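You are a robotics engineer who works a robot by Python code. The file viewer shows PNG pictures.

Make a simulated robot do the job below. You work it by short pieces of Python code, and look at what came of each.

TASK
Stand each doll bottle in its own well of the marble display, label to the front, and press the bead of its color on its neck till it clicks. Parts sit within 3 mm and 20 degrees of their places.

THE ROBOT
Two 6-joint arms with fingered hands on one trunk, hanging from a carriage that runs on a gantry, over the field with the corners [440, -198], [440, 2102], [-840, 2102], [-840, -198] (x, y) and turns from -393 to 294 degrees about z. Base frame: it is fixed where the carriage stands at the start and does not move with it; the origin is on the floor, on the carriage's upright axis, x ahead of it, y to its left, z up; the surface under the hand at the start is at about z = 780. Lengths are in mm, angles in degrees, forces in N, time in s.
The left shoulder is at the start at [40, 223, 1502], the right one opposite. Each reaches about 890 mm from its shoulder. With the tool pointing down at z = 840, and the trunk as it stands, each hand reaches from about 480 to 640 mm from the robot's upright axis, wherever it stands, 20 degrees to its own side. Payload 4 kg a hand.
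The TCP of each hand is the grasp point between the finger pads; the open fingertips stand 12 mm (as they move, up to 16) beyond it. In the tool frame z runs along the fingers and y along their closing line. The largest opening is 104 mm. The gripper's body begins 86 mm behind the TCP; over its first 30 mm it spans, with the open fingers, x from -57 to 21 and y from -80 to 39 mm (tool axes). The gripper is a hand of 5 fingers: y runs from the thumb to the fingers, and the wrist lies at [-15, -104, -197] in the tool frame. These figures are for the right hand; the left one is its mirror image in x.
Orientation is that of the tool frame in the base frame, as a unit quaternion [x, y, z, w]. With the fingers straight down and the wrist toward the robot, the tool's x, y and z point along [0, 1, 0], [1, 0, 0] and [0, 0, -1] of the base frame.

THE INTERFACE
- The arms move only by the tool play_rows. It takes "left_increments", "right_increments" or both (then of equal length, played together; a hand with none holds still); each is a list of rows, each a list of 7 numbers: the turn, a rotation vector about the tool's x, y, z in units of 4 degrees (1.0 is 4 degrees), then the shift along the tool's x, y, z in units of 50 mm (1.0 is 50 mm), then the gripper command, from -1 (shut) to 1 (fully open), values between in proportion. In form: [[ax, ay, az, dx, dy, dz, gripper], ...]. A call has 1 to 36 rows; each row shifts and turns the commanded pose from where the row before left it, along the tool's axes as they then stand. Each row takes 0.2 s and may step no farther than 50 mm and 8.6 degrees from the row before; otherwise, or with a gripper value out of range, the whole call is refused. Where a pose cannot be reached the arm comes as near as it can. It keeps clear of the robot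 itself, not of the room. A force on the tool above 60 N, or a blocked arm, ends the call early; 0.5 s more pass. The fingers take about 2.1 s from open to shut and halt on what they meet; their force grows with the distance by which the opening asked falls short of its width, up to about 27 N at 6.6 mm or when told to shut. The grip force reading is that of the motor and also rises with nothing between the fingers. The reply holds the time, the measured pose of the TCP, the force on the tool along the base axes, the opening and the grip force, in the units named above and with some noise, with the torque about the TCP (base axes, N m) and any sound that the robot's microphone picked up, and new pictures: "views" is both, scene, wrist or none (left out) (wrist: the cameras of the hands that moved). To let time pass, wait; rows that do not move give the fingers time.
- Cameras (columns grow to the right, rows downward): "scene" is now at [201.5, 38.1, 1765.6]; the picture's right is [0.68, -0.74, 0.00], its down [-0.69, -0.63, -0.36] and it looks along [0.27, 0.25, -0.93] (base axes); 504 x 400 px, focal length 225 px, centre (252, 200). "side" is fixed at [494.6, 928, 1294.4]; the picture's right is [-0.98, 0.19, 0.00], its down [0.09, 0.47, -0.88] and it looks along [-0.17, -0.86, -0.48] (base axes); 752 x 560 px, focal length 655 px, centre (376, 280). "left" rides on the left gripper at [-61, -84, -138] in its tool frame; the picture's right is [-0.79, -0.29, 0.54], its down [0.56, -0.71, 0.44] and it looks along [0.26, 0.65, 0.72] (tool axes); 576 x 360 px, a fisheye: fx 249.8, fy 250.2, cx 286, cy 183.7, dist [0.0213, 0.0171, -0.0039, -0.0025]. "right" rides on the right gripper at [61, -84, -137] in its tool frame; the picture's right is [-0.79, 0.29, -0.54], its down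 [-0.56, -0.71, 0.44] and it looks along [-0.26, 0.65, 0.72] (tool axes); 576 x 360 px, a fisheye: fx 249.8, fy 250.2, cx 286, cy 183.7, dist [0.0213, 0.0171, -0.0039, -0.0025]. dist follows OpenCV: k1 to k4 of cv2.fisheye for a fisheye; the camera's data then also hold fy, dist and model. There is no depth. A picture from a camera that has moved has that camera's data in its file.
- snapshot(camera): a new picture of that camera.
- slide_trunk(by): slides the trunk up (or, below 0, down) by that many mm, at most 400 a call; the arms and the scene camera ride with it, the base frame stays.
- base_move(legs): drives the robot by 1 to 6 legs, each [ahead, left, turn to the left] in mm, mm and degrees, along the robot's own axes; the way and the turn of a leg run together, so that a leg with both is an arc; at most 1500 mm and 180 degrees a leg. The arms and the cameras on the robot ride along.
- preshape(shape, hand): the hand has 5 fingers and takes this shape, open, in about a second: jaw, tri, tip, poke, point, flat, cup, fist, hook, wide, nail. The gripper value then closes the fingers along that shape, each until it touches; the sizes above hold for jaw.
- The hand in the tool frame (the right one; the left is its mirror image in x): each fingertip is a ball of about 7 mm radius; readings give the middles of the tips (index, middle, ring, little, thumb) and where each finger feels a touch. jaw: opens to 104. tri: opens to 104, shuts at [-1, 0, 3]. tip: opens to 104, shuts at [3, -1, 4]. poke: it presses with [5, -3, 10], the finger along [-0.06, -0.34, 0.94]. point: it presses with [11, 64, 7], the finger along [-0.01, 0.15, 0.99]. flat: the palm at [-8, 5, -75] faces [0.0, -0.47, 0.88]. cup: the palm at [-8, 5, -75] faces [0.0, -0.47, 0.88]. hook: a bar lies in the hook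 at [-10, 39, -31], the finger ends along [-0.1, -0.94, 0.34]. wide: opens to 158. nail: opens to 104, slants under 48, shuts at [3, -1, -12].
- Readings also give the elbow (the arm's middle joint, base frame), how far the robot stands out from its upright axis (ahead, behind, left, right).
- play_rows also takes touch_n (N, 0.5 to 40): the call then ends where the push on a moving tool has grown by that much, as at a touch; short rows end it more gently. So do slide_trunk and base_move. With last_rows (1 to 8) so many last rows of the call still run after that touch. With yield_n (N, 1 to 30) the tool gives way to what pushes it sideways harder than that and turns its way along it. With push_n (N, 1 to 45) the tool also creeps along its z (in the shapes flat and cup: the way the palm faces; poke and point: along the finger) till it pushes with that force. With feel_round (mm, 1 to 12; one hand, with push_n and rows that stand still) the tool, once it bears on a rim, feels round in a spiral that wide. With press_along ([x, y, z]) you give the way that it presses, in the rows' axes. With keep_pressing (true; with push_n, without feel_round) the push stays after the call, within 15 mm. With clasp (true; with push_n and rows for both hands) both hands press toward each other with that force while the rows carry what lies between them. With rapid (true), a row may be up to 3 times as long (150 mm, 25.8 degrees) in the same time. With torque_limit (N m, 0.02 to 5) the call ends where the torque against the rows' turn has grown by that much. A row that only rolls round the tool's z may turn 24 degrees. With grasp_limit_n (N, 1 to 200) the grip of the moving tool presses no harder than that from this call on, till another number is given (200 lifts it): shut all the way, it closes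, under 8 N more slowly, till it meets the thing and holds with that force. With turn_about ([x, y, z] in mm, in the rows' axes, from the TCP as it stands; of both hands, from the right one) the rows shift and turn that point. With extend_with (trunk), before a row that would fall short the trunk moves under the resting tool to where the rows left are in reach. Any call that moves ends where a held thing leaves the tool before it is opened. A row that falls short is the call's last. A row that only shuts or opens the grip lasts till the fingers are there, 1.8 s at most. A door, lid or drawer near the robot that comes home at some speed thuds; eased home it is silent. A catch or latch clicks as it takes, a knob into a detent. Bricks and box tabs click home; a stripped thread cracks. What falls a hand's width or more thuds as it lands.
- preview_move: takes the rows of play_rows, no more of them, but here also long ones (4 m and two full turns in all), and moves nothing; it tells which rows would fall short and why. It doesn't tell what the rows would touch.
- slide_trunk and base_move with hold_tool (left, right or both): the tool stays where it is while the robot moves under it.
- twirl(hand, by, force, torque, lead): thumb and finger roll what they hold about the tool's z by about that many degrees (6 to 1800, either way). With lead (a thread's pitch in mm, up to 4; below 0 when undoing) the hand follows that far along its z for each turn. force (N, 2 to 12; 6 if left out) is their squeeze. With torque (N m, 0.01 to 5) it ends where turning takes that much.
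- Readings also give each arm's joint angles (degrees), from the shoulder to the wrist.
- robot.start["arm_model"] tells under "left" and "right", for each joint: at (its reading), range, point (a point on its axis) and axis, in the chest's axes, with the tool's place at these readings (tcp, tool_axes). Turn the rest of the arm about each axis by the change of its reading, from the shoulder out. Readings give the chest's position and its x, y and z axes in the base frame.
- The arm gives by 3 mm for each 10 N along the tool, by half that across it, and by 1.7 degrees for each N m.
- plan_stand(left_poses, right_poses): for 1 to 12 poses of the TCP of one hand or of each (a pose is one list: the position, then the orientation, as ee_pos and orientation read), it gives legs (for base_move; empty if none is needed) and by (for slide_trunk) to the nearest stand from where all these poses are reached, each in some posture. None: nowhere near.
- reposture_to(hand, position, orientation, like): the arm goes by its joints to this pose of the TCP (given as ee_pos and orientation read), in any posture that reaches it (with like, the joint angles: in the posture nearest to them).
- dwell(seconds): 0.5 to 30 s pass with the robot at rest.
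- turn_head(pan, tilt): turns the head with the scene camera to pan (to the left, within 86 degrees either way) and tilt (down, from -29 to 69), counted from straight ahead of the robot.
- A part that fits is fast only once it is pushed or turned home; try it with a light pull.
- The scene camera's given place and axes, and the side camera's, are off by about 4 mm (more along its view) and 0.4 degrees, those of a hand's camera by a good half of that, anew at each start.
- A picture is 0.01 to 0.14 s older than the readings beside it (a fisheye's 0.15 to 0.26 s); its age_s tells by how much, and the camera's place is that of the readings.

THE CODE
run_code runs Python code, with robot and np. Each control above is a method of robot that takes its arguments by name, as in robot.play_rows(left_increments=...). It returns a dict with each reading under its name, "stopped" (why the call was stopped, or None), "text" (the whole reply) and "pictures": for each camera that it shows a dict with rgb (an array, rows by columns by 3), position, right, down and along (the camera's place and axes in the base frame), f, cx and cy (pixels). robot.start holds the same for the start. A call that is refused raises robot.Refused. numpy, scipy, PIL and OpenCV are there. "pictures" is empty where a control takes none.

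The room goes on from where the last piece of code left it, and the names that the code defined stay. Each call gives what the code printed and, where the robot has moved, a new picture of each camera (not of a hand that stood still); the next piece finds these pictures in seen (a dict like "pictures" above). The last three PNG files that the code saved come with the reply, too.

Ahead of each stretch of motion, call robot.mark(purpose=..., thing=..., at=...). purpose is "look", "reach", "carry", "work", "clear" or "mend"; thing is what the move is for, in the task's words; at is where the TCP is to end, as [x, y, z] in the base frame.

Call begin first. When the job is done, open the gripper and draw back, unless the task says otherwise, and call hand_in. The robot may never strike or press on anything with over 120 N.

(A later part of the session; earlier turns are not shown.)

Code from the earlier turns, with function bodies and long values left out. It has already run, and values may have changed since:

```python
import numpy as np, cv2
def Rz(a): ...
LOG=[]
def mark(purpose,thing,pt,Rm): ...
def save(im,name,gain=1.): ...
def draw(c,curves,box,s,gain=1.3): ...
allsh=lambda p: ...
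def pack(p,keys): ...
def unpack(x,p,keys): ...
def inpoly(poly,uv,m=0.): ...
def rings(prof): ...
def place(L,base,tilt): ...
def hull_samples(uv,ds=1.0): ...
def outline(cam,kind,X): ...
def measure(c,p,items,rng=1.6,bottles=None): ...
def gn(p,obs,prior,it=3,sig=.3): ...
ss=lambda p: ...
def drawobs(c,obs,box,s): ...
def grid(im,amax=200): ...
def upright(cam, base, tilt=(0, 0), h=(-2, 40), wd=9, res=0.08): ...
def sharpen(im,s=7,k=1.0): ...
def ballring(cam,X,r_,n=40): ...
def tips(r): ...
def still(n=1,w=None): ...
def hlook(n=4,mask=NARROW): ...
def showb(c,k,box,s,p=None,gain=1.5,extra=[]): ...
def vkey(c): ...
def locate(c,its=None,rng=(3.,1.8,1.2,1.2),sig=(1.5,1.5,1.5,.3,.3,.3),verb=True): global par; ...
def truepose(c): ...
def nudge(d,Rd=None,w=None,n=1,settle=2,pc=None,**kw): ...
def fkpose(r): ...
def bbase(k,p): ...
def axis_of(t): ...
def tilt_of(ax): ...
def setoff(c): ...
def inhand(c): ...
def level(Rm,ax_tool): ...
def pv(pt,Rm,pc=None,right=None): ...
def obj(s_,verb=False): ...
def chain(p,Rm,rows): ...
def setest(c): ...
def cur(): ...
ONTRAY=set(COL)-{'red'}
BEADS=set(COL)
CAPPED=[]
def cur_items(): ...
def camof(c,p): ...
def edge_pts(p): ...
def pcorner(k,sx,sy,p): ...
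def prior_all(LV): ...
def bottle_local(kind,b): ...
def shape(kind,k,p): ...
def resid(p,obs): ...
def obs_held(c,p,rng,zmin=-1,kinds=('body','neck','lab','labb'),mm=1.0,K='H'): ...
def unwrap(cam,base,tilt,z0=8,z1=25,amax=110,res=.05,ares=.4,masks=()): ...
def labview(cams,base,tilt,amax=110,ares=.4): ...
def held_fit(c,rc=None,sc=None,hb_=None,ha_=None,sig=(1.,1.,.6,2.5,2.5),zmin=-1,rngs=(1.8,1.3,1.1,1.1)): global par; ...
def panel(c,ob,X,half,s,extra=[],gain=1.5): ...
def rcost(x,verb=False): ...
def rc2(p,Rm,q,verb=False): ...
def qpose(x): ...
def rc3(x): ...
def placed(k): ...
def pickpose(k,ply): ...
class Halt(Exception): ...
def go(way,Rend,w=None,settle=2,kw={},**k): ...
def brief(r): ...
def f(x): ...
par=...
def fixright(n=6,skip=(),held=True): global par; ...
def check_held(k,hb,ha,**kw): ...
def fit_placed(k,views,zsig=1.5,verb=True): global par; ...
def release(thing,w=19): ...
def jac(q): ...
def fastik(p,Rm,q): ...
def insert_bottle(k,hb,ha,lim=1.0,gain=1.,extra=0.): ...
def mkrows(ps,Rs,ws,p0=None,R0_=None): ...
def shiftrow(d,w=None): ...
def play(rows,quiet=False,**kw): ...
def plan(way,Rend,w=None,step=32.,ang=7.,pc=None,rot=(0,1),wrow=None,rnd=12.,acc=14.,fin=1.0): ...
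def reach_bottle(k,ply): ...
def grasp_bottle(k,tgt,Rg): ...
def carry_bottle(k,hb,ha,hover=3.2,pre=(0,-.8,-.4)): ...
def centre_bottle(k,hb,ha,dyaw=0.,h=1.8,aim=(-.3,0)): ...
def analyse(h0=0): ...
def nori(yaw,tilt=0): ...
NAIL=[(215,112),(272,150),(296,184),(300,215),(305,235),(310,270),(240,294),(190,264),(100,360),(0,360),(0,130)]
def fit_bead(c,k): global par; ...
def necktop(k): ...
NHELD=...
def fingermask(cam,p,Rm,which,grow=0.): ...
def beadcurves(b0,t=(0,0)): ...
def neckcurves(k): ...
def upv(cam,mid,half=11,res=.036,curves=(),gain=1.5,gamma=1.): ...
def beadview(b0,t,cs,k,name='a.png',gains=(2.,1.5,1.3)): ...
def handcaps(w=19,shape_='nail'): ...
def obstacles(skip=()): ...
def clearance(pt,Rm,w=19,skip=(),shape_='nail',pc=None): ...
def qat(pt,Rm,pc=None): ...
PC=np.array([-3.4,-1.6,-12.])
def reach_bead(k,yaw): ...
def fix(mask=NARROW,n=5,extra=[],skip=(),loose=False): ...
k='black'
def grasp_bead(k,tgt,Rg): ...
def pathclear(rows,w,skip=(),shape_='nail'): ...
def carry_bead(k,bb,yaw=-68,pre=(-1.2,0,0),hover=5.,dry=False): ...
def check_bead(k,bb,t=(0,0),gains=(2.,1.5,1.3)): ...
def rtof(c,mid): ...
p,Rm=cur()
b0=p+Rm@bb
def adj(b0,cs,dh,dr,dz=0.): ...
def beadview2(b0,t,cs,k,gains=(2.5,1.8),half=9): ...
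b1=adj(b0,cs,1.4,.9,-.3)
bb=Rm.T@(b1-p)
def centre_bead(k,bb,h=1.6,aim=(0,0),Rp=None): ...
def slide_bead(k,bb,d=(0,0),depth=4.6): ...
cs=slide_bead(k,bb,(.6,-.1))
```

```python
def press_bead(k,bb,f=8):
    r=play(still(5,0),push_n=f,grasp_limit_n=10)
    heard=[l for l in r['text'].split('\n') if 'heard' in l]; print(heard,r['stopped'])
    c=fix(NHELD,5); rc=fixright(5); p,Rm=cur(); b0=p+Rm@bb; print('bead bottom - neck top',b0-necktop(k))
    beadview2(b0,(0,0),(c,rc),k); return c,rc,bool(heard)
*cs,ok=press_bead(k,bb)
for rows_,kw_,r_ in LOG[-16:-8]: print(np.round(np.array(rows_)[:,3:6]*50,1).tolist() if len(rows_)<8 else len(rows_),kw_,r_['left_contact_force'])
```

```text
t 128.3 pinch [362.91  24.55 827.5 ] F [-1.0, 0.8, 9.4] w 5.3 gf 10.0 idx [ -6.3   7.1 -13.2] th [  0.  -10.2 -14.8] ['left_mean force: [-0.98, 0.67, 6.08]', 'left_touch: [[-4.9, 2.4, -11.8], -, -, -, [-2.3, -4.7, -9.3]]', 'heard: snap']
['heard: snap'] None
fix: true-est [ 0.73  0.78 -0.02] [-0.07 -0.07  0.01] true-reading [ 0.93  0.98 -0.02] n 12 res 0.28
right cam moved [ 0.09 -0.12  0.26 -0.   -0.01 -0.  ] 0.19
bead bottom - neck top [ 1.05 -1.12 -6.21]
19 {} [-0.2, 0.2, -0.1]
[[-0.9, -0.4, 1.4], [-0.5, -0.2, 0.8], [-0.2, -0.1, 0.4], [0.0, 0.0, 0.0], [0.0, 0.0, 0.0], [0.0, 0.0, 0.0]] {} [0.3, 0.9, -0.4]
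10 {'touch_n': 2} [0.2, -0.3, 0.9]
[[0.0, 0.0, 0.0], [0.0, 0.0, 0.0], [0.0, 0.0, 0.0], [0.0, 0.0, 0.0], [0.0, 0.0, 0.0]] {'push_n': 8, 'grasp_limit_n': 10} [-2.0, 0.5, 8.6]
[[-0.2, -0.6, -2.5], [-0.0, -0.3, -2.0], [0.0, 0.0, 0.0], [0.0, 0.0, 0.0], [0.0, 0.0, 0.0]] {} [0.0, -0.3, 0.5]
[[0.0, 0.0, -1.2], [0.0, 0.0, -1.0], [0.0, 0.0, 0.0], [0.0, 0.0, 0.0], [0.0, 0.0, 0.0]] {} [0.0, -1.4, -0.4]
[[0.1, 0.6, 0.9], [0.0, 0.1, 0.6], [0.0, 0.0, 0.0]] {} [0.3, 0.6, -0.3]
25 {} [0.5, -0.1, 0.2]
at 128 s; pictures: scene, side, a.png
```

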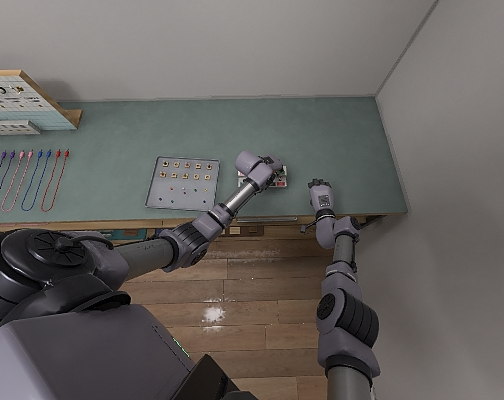

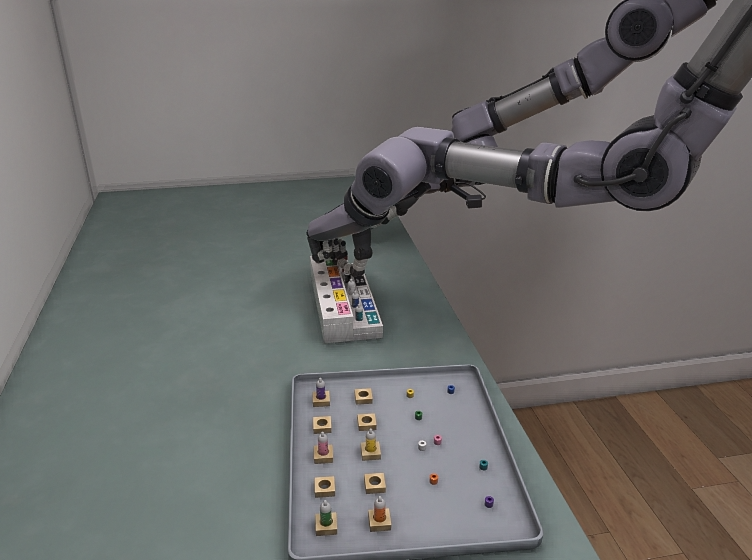

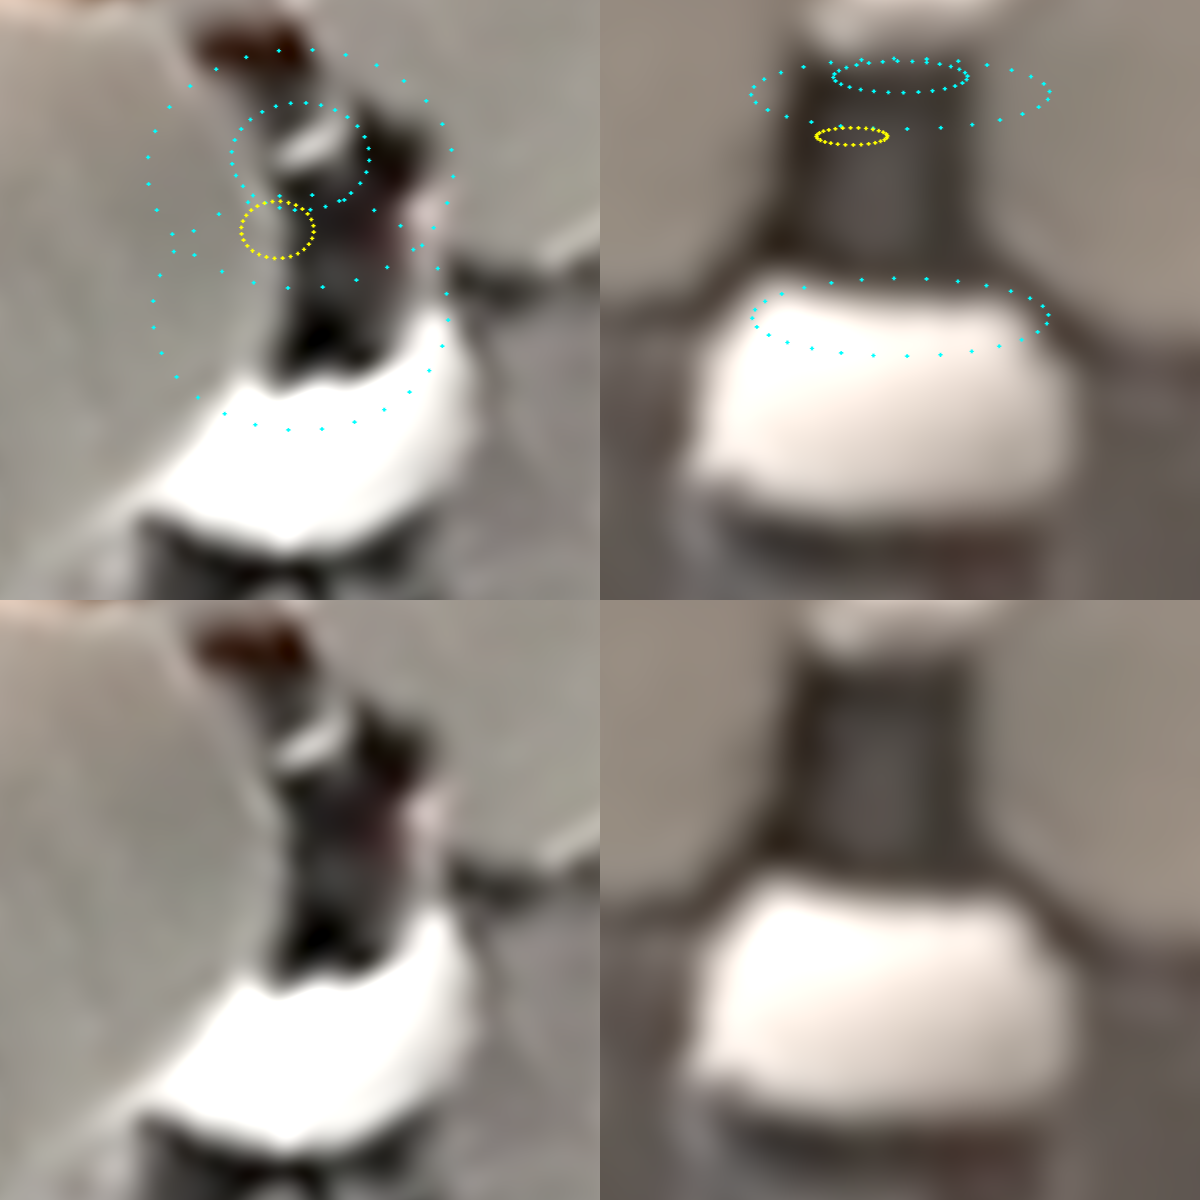

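```python
def bottle_view(k,views,name='b.png',half=21):
    b_,t_=bbase(k,par); mid=b_+[0,0,22]
    cu=[shape('well',k,par),shape('neck',k,par)]+beadcurves(necktop(k)-[0,0,5])
    return np.hstack([upv(camof(x,par),mid,half=half,res=.075,curves=cv_,gain=1.6,gamma=.85) for x in views for cv_ in (cu,())])
def pull_bead(k,bb,rc0,d=(-.6,.4)):
    r=play([shiftrow((d[0]*.6,d[1]*.6,2.5)),shiftrow((d[0]*.4,d[1]*.4,2.2)),shiftrow((0,0,1.3))]+still(3))
    c=fix(NHELD,5); rc=fixright(5,skip=[k]); p,Rm=cur(); b0=p+Rm@bb; print('bead bottom - neck top',b0-necktop(k))
    save(bottle_view(k,[rc0,rc]),'b.png'); return c,rc
cs2=pull_bead(k,bb,cs[1])
```

```text
t 129.6 pinch [359.4  27.2 829.7] F [0.4, -0.2, 0.1] w 3.7 gf 9.4 idx [ -7.1   6.9 -12.6] th [  0.2 -10.3 -14.3] ['left_mean force: [0.19, -0.23, -0.27]', 'left_touch: [[-4.6, 2.5, -9.4], -, -, -, [-1.8, -5.3, -12.7]]']
fix: true-est [-1.56  1.07 -4.28] [ 0.16 -0.07 -0.02] true-reading [ 2.27 -0.25 -0.51] n 12 res 0.3
right cam moved [-0.05 -0.07 -0.05  0.    0.    0.01] 0.23
bead bottom - neck top [-1.11  0.34 -4.5 ]
at 130 s; pictures: scene, side
```

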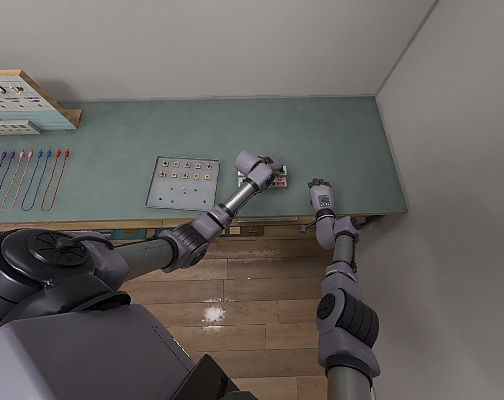

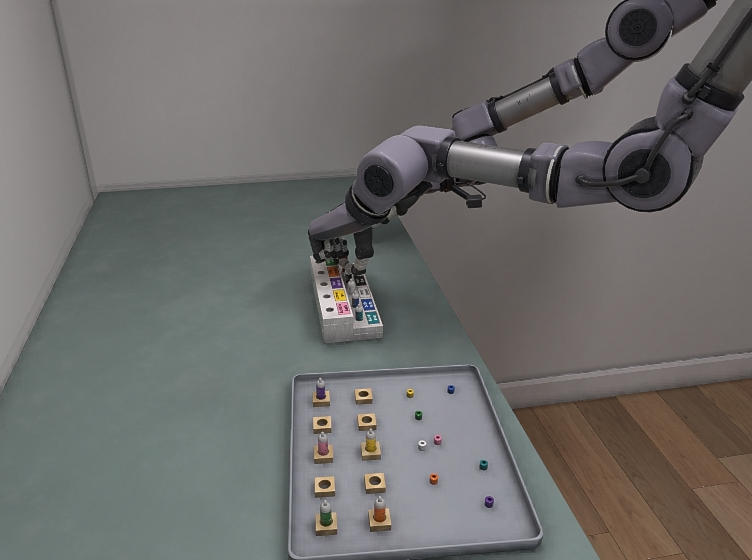

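View /workdir/runs/start0/b.png

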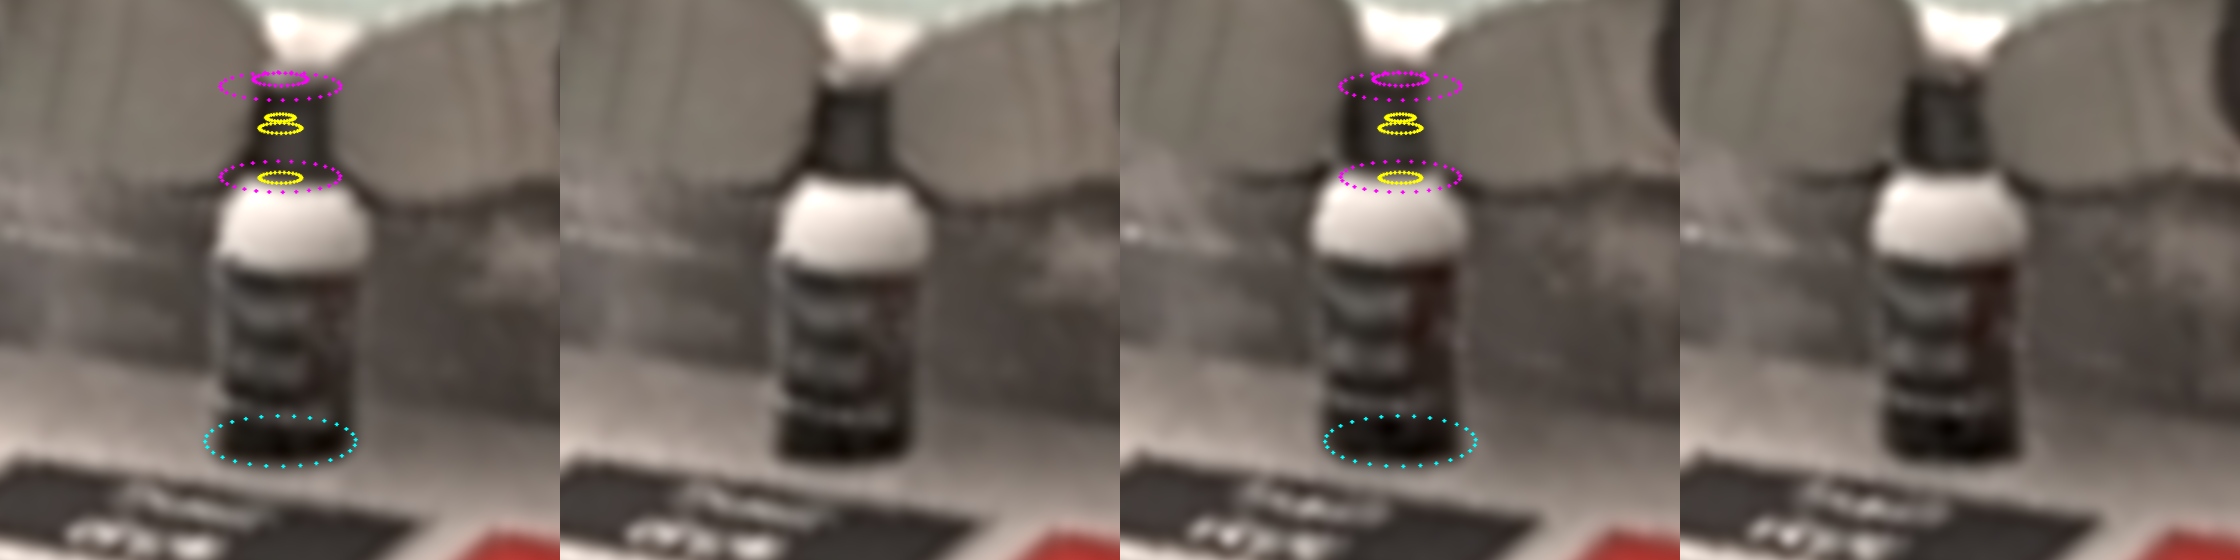

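```python
def release_bead(k,d=(0,0,-.6)):
    p,Rm=cur(); mark("clear",k+" bead",p+Rm@PC+[0,0,28],Rm)
    r=play([shiftrow(d)]+still(1)+still(1,14.5))
    if r['stopped']: raise Halt(r['stopped'])
    CAPPED.append(k)
release_bead(k,(.8,-.4,-.7))
k='white'
t_=np.r_[par['b_'+k],par['floor'][0]]
for y_ in (-133,-110,-90,-68): print(y_,clearance(t_+[0,0,7.4],nori(y_),19,[('bead',k)]),qat(t_+[0,0,7.4],nori(y_)))
rc=fixright(4); save(bottle_view('black',[rc]),'b.png')
```

```text
t 131.5 pinch [360.43  27.79 828.01] F [0.9, 0.2, -0.4] w 14.5 gf 0.1 idx [ -6.6  14.1 -12.3] th [ -0.5 -15.  -12.6] ['left_mean force: [0.18, 0.13, 0.28]']
-133 (np.float64(7.4), 'green bead') (array([  -4.,   45.,   67.,   87.,  -75., -104.]), np.float64(0.0))
-110 (np.float64(-2.3), 'yellow') (array([-15.,  49.,  76.,  93., -55., -84.]), np.float64(0.0))
-90 (np.float64(-5.2), 'yellow top') (array([-24.,  49.,  84.,  88., -37., -61.]), np.float64(0.0))
-68 (np.float64(-0.8), 'yellow') (array([-30.,  45.,  91.,  57., -25., -19.]), np.float64(0.0))
right cam moved [-0.02  0.13 -0.04  0.    0.01  0.  ] 0.21
at 131 s; pictures: scene, left, side, b.png
```

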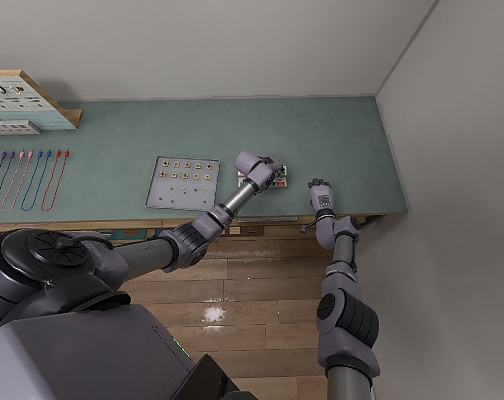

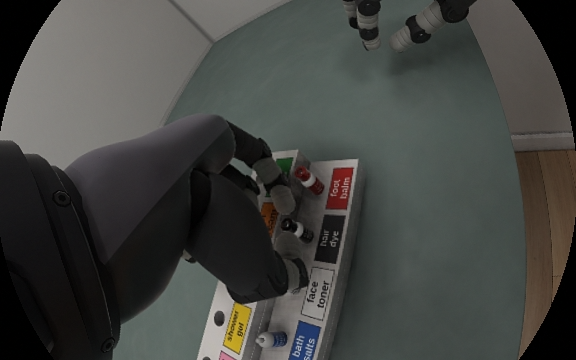

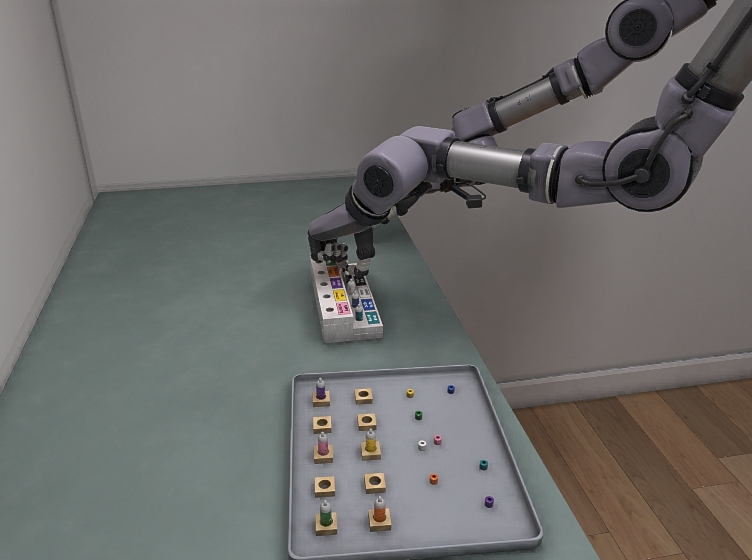

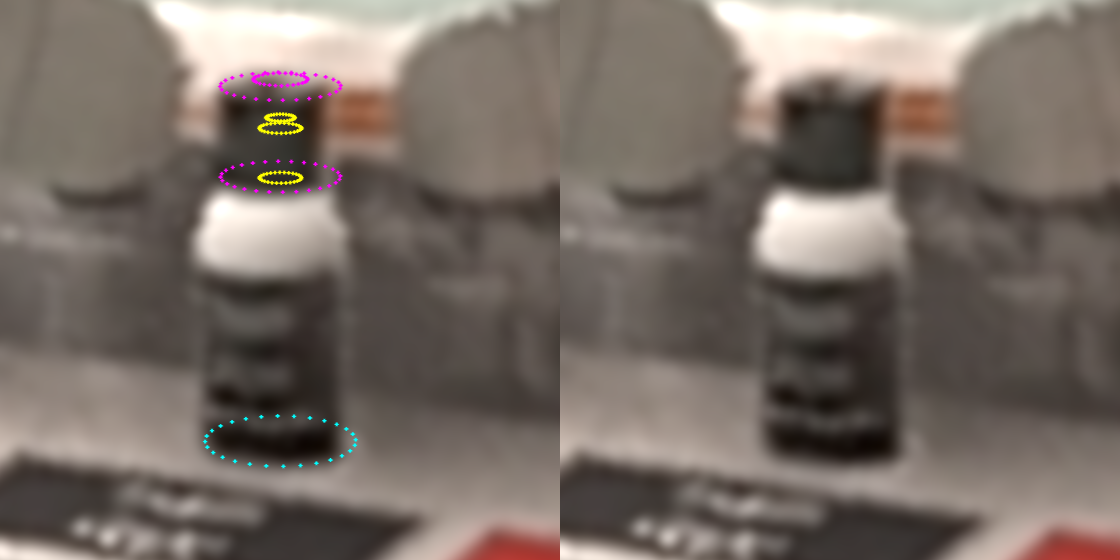

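```python
def reach_bead(k,yaw,pre=(0,0,0),last=None):
    p,Rm=cur(); pc0=p+Rm@PC; tgt=np.r_[par['b_'+k],par['floor'][0]]; Rg=nori(yaw)
    top=max(pc0[2]+26,858)
    far=tgt[1]>360 or tgt[0]>320
    way=[np.r_[pc0[:2],top],np.r_[tgt[:2],846 if far and ONTRAY else 830],tgt+[0,0,16]+pre]
    kw=dict(w=19,wrow=3,rot=(.1,.8),rnd=12,step=45,fin=1.)
    cl=pathclear(plan(way,Rg,**kw),19,[('bead',k)]); print('clear',[x for x in cl if x[0]<8])
    if min(x[0] for x in cl[2:])<2: raise Halt('clearance')
    mark("reach",k+" bead",tgt+[0,0,7.6],Rg)
    r=go(way,Rg,settle=3,**kw)
    c=fix(NAIL,6)
    print('pinch - bead',cur()[0]+cur()[1]@PC-tgt)
    save(draw(camof(c,par),[shape('bead',k,par)],np.array((255,180,325,275)),7,1.8),'c.png')
    return tgt,Rg
tgt,Rg=reach_bead('white',-133,pre=(1.5,-.5,0))
```

```text
clear [(np.float64(6.0), 'black top')]
t 136.6 pinch [336.07 395.71 798.1 ] F [0.7, -0.1, 0.0] w 17.6 gf 0.0 idx [ -7.6  15.9 -11.8] th [ -0.2 -17.5 -13.6] ['left_mean force: [-0.39, -0.03, 0.27]']
   rows 25 reading-est [-2.45 -0.17 -0.64]
fix: true-est [-2.89  0.11 -0.86] [ 0.19 -0.05  0.03] true-reading [-0.45  0.29 -0.22] n 17 res 0.15
pinch - bead [-1.41 -0.43 15.15]
at 137 s; pictures: scene, left, side, c.png
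```

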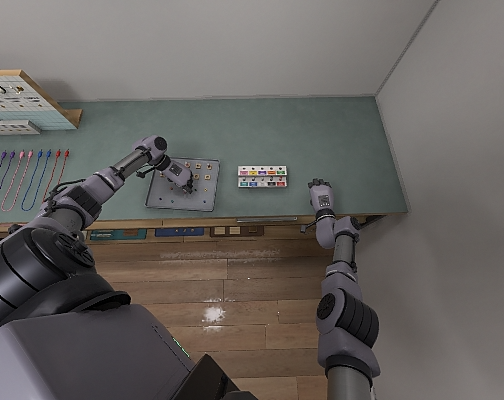

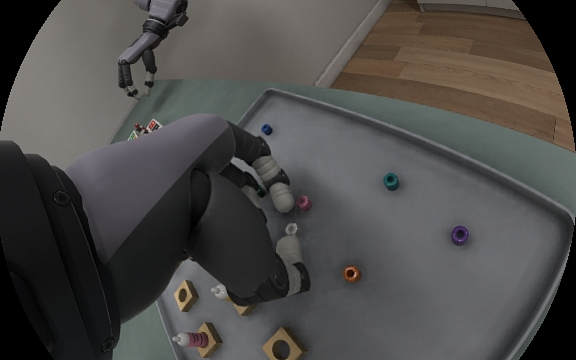

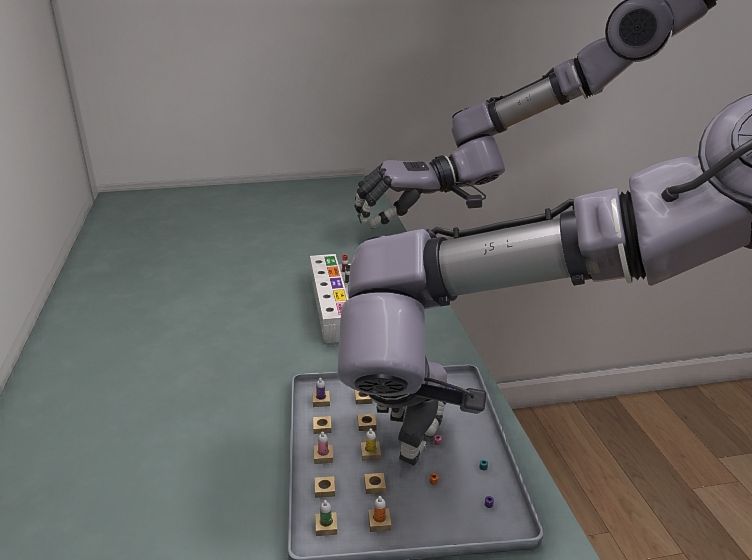

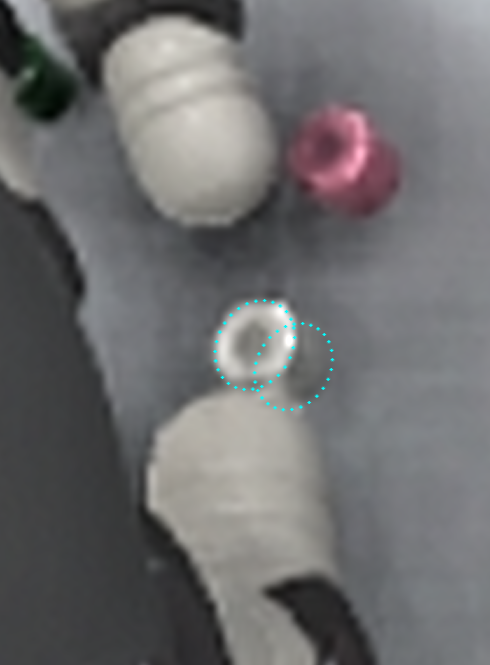

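```python
def carry_bead(k,bb,yaw=-68,pre=(-1.5,.8,0),hover=4.5,dry=False):
    nt=necktop(k); Rp=nori(yaw); p,Rm=cur(); b0=p+Rm@bb; pre=np.array(pre,float)
    top=max(nt[2]+26,842)
    way=[np.r_[b0[:2],min(top-6,848)],np.r_[nt[:2]+pre[:2],top+2],nt+pre+[0,0,hover]]
    kw=dict(pc=bb,rot=(.12,.85),rnd=14,step=45,fin=.8,acc=6.)
    cl=pathclear(plan(way,Rp,**kw),5,[('bottle',k)]); print('clear',min(cl,key=lambda x:x[0]),cl[-1])
    if dry: return
    if min(x[0] for x in cl)<2: raise Halt('clearance')
    mark("carry",k+" bead",nt+[0,0,8],Rp)
    go(way,Rp,settle=3,**kw)
def check_bead(k,bb,gains=(2.,1.6)):
    c=fix(NHELD,6); rc=fixright(6)
    p,Rm=cur(); b0=p+Rm@bb; print('bead bottom - neck top',b0-necktop(k))
    beadview2(b0,(0,0),(c,rc),k,gains=gains)
    return c,rc
def take_bead(k,tgt,Rg):
    r=grasp_bead(k,tgt,Rg)
    c=fix(NHELD,5,skip=[('bead',k)]); print('pinch - bead',cur()[0]+cur()[1]@PC-tgt)
    save(draw(camof(c,par),[shape('bead',k,par)],np.array((255,180,325,275)),7,1.8),'c.png')
    if not(3<r['left_grip_width']<8 and r['left_grasp_force']>3.5): raise Halt('grip')
    BEADS.discard(k)
BB=np.array([-3.5,-2.7,-3.8]); bb=BB.copy()
take_bead(k,tgt,Rg)
carry_bead(k,bb)
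cs=check_bead(k,bb,(1.4,1.1))
```

```text
t 137.6 pinch [338.77 396.31 793.9 ] F [0.5, -1.2, 0.7] w 17.6 gf 0.0 idx [ -7.6  15.9 -11.8] th [ -0.2 -17.5 -13.6] []
   rows 4 reading-est [ 1.75 -0.07  0.16]
t 138.7 pinch [336.69 396.4  789.81] F [-1.0, 0.5, 2.7] w 18.1 gf 0.1 idx [ -7.6  15.9 -11.8] th [ -0.2 -17.5 -13.6] ['left_mean force: [0.2, 0.02, 0.31]', 'left_touch: [[-7.9, 13.9, -5.1], -, -, -, [-4.5, -12.3, -5.0]]']
t 140.7 pinch [336.7  396.4  789.31] F [-0.1, 1.5, 2.5] w 5.8 gf 4.8 idx [ -6.9   6.8 -13.3] th [  0.  -11.2 -14.3] ['left_mean force: [-0.24, -0.18, 2.36]', 'left_touch: [[-4.7, 5.2, -10.0], -, -, -, [-1.9, -5.6, -11.7]]']
fix: true-est [0.26 0.26 0.85] [ 0.14 -0.05  0.01] true-reading [0.46 0.46 0.85] n 18 res 0.16
pinch - bead [0.11 0.45 7.41]
clear (np.float64(9.9), 'green bead') (np.float64(11.0), 'black top')
t 146.2 pinch [362.56  64.77 837.28] F [-0.1, -0.1, 0.3] w 4.4 gf 5.2 idx [ -5.8   6.5 -12.1] th [ -0.2 -11.4 -14.8] ['left_mean force: [-0.04, 0.26, -0.16]', 'left_touch: [[-4.2, 2.7, -10.6], -, -, -, [-2.4, -5.9, -12.9]]']
   rows 27 reading-est [ 0.9  -0.14 -0.9 ]
fix: true-est [ 2.48 -0.24 -1.56] [-0.13 -0.44  0.19] true-reading [ 1.58 -0.1  -0.66] n 17 res 0.26
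right cam moved [ 0.02  0.05 -0.03  0.    0.   -0.  ] 0.22
bead bottom - neck top [0.95 0.55 2.9 ]
at 146 s; pictures: scene, left, side, c.png, a.png
```

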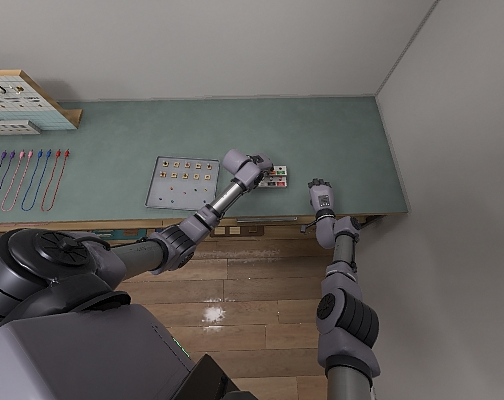

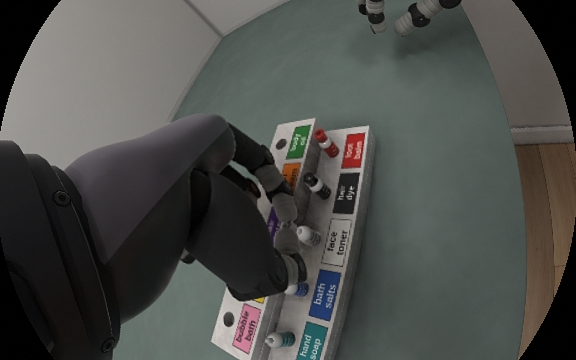

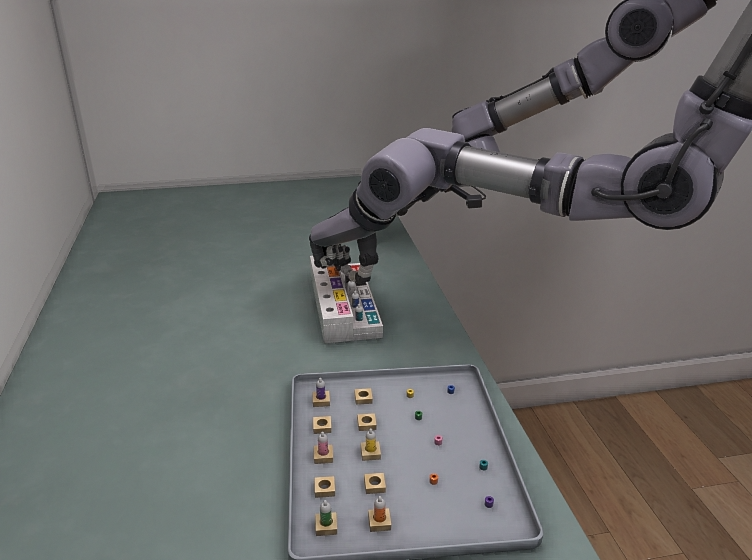

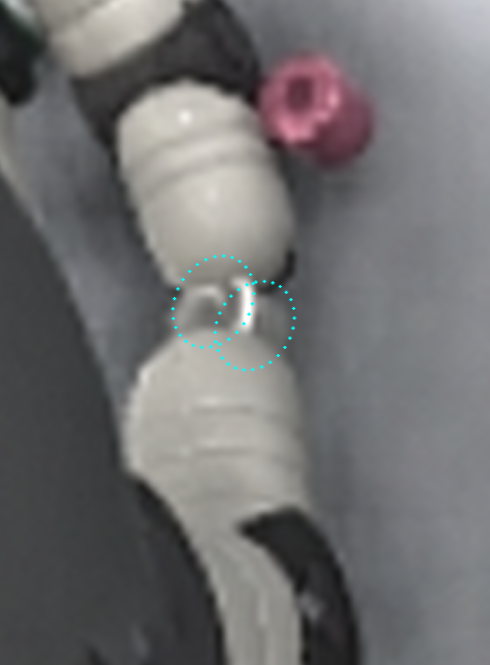

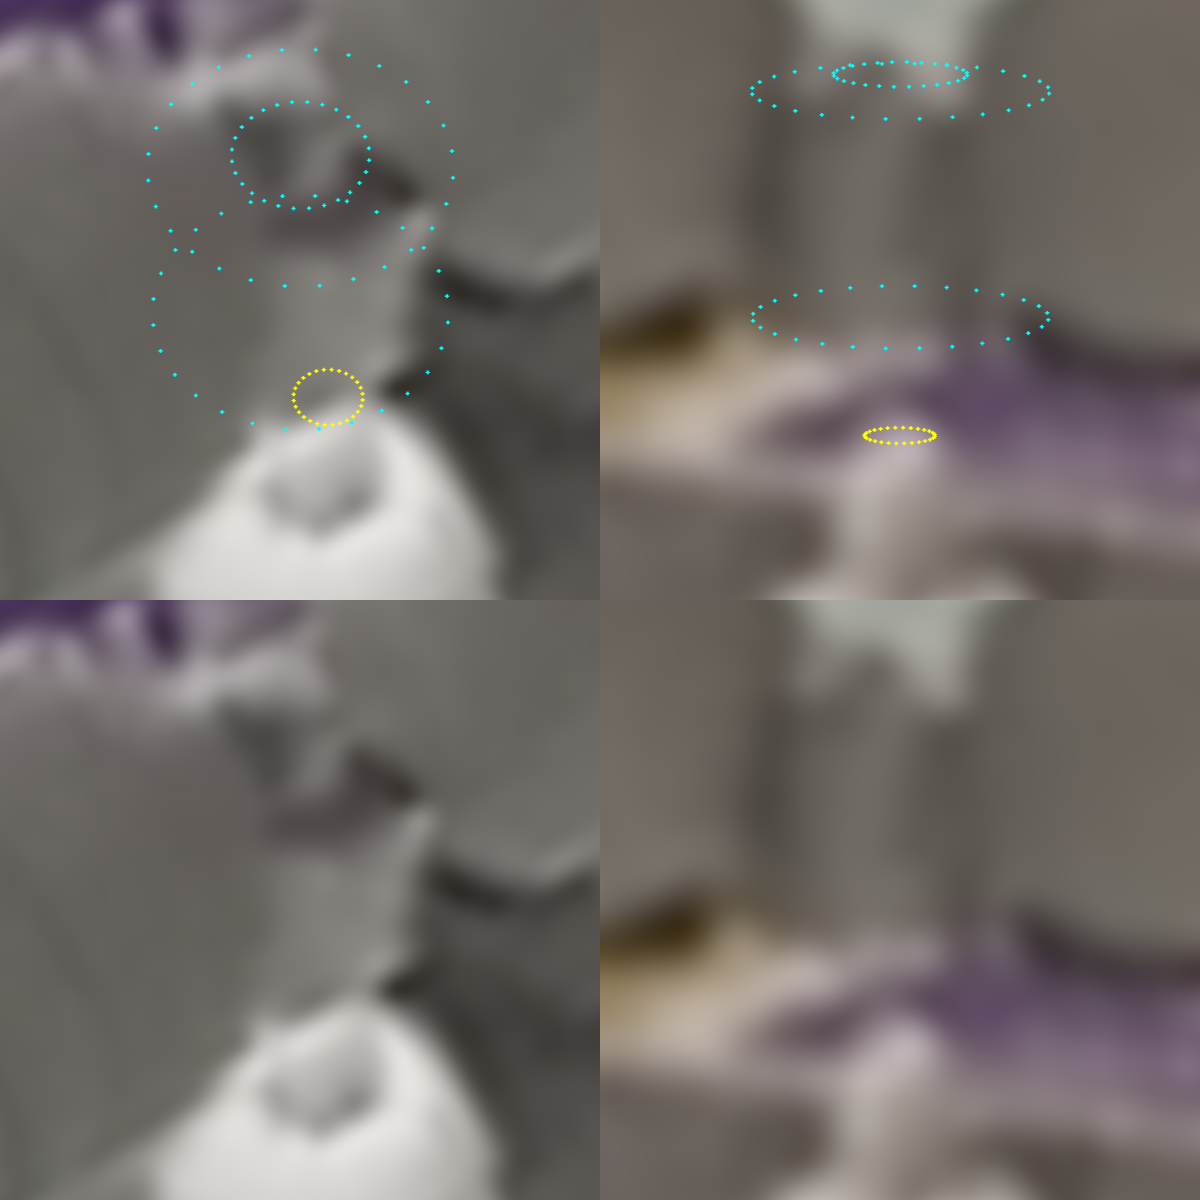

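```python
p,Rm=cur(); b0=p+Rm@bb; b1=adj(b0,cs,-.85,-1.0,0); bb=Rm.T@(b1-p); print(bb,b1-necktop(k))
def centre_bead(k,bb,h=1.5,aim=(0,0),gains=(2,1.6)):
    p,Rm=cur(); go([necktop(k)+[*aim,h]],Rm,pc=bb,ang=3,step=2.5,fin=.5,settle=3)
    return check_bead(k,bb,gains)
cs=centre_bead(k,bb,gains=(1.6,1.4))
```

```text
[-3.12 -3.67 -3.8 ] [0.68 1.56 2.9 ]
t 147.5 pinch [361.16  61.87 835.18] F [-0.3, -0.3, -0.1] w 4.4 gf 5.2 idx [ -5.8   6.5 -12.1] th [ -0.2 -11.4 -14.8] ['left_mean force: [0.22, -0.36, -0.26]', 'left_touch: [[-4.0, 2.2, -11.0], -, -, -, [-1.9, -6.4, -13.5]]']
   rows 6 reading-est [-2.3  -1.25 -0.04]
fix: true-est [-0.58 -0.71 -0.68] [0.03 0.06 0.05] true-reading [ 1.73  0.53 -0.65] n 17 res 0.2
right cam moved [ 0.02 -0.    0.    0.    0.    0.  ] 0.22
bead bottom - neck top [-0.57 -0.72  0.82]
at 148 s; pictures: scene, side, a.png
```

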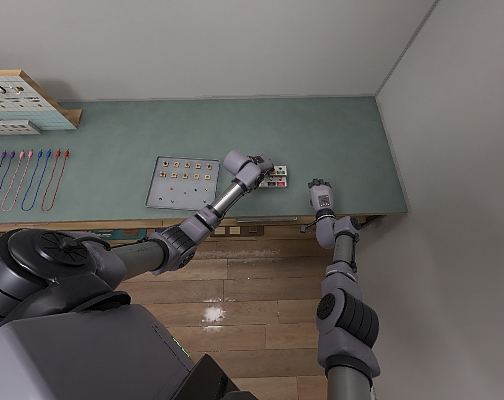

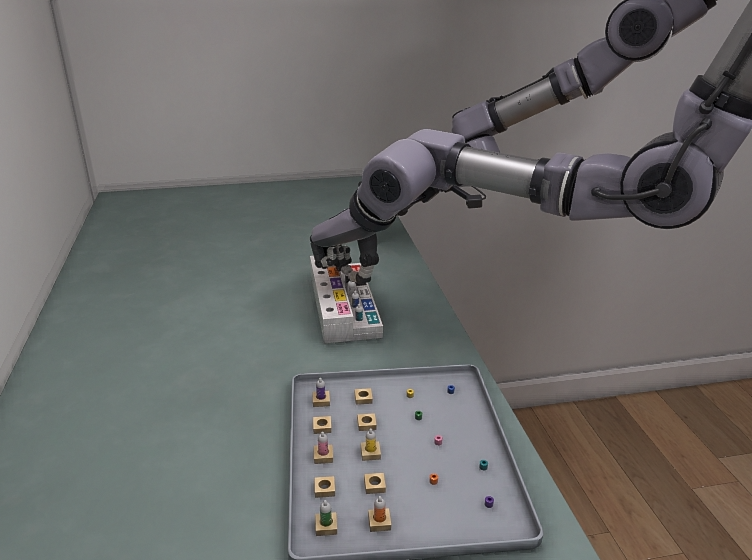

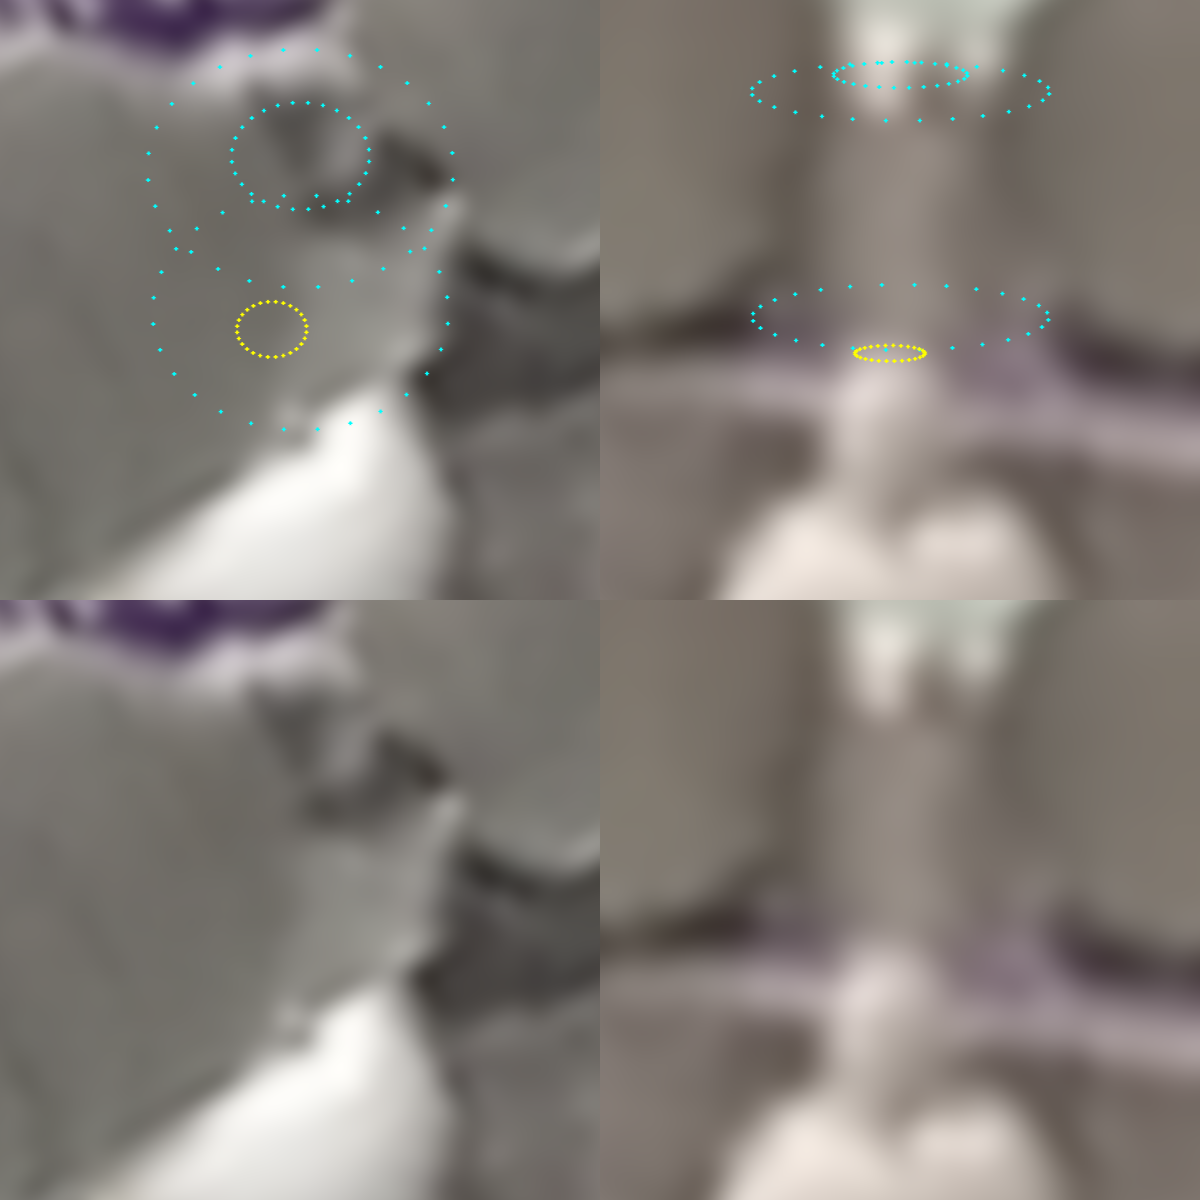

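```python
cs=slide_bead(k,bb,(.5,.6))
```

```text
t 149.3 pinch [362.56  64.17 830.68] F [-0.3, 0.5, 0.4] w 4.4 gf 5.0 idx [ -5.8   6.5 -12.1] th [ -0.2 -11.4 -14.8] ['left_touch: [[-3.8, 1.7, -9.8], -, -, -, [-2.0, -5.9, -11.9]]']
None
fix: true-est [-0.16  0.73  0.97] [ 0.02 -0.03  0.03] true-reading [ 0.67 -0.44 -0.6 ] n 17 res 0.27
right cam moved [-0.05  0.02  0.03  0.    0.   -0.  ] 0.23
bead bottom - neck top [-0.23  0.61 -3.63]
at 149 s; pictures: scene, left, side, a.png
```

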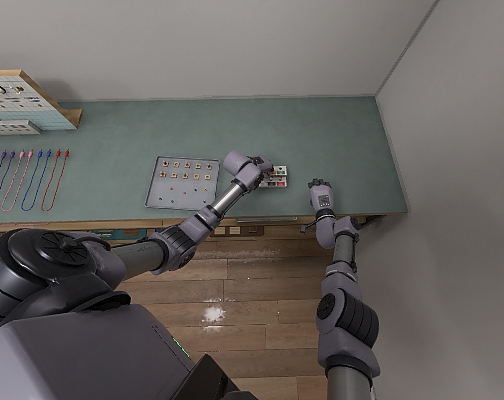

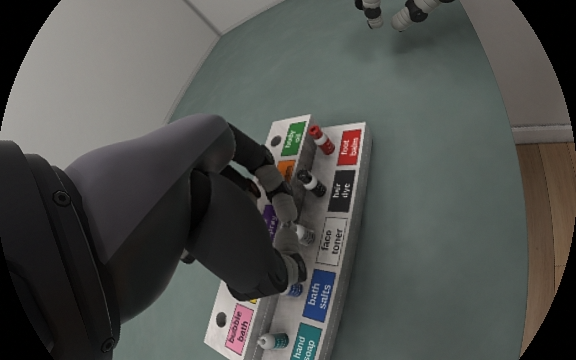

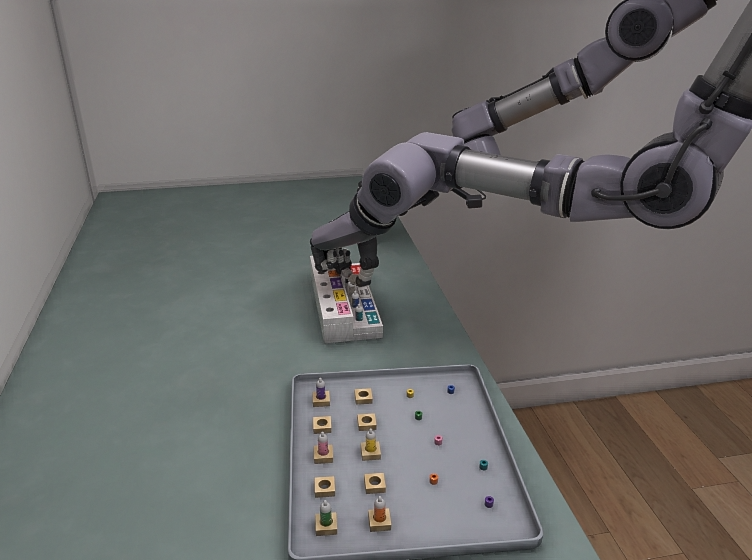

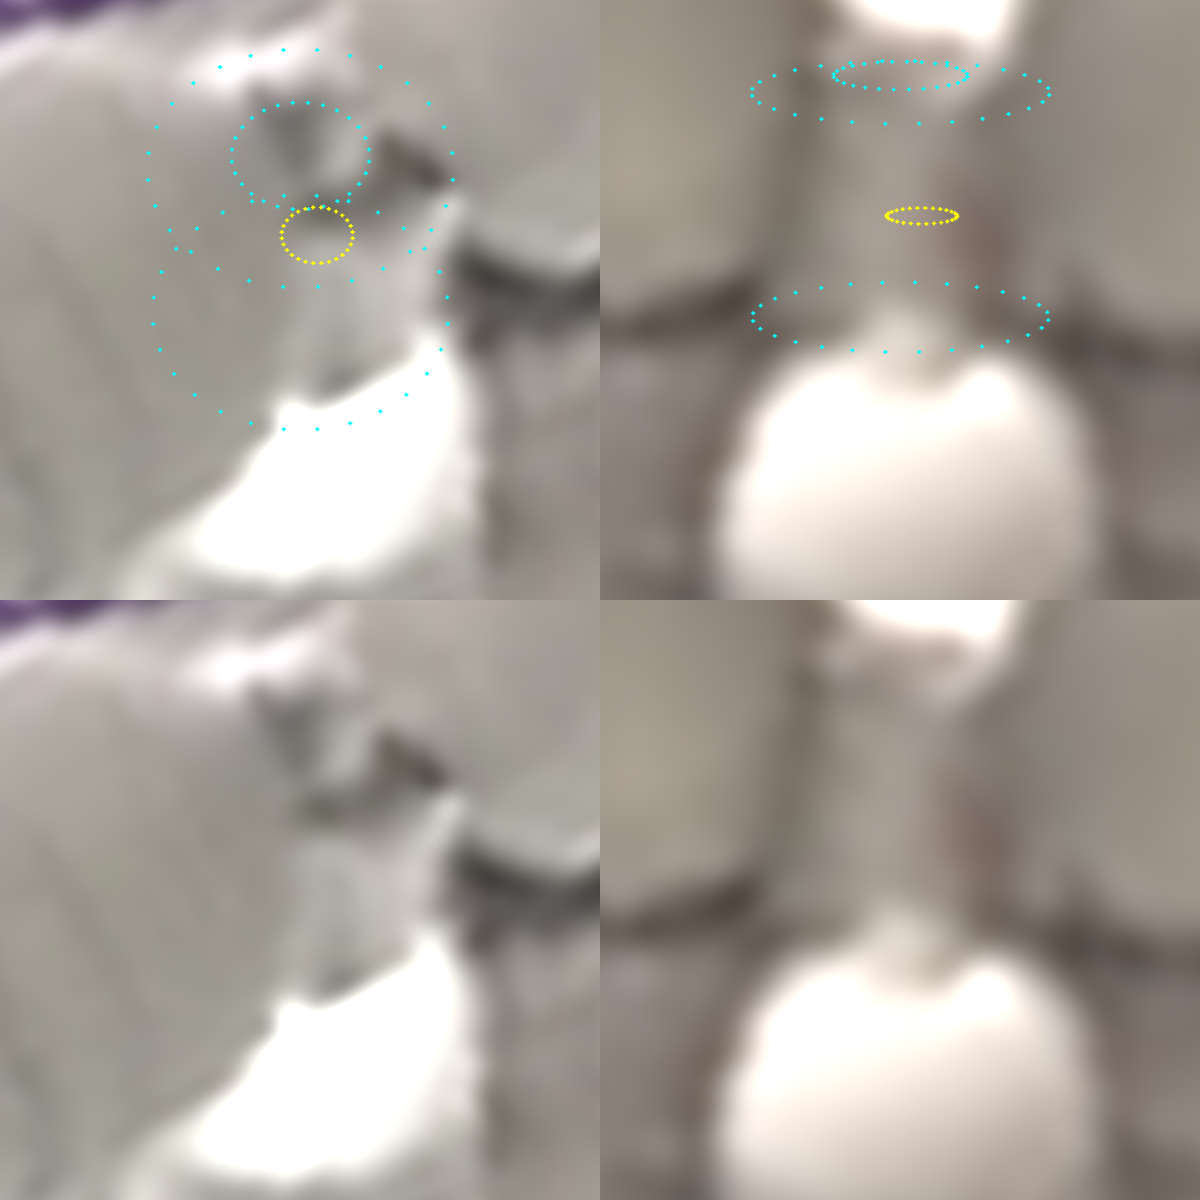

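```python
def bottle_view(k,views,half=21,both=True):
    b_,t_=bbase(k,par); mid=b_+[0,0,22]
    cu=[shape('well',k,par),shape('neck',k,par)[:0]]+beadcurves(necktop(k)-[0,0,5])
    ims=[upv(camof(x,par),mid,half=half,res=.075,curves=cu,gain=1.6,gamma=.85)[:,100:-100] for x in views]
    for im in ims:
        for y in range(0,im.shape[0],27): cv2.line(im,(0,y),(60,y),(0,255,0),1); cv2.line(im,(300,y),(360,y),(0,255,0),1)
    return np.hstack(ims)
def pull_bead(k,bb,rc0):
    r=play([shiftrow((0,0,2.6)),shiftrow((0,0,2.4)),shiftrow((0,0,1.6))]+still(3))
    c=fix(NHELD,5); rc=fixright(5,skip=[k]); p,Rm=cur(); b0=p+Rm@bb; print('bead bottom - neck top',b0-necktop(k))
    save(bottle_view(k,[rc0,rc]),'b.png'); return c,rc
*cs,ok=press_bead(k,bb)
if ok: cs2=pull_bead(k,bb,cs[1])
```

```text
t 150.5 pinch [363.32  62.22 827.17] F [-1.8, 0.2, 7.9] w 5.1 gf 10.2 idx [ -6.    5.7 -13.5] th [ -0.4 -11.3 -14. ] ['left_mean force: [-0.92, 0.74, 5.28]', 'left_touch: [[-3.4, 1.8, -10.2], -, -, -, [-2.1, -6.2, -10.0]]', 'heard: snap']
['heard: snap'] None
fix: true-est [ 0.81  0.44 -0.04] [-0.21 -0.16 -0.05] true-reading [ 1.01  0.64 -0.04] n 16 res 0.22
right cam moved [ 0.03  0.    0.26  0.   -0.01 -0.  ] 0.21
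bead bottom - neck top [ 0.9 -0.3 -6.6]
t 151.8 pinch [361.57  62.95 830.58] F [-0.1, 0.0, 0.3] w 3.9 gf 10.2 idx [ -5.4   6.1 -12.2] th [  0.7 -11.3 -13.2] ['left_mean force: [-0.12, 0.29, 0.02]', 'left_touch: [[-5.0, 2.0, -11.7], -, -, -, [-1.1, -6.0, -11.0]]']
fix: true-est [-1.17 -0.41 -4.32] [0.18 0.14 0.02] true-reading [ 1.65 -0.58 -1.17] n 17 res 0.24
right cam moved [-0.07 -0.03 -0.15  0.    0.    0.  ] 0.22
bead bottom - neck top [-0.25 -0.73 -4.3 ]
at 152 s; pictures: scene, side, a.png, b.png
```

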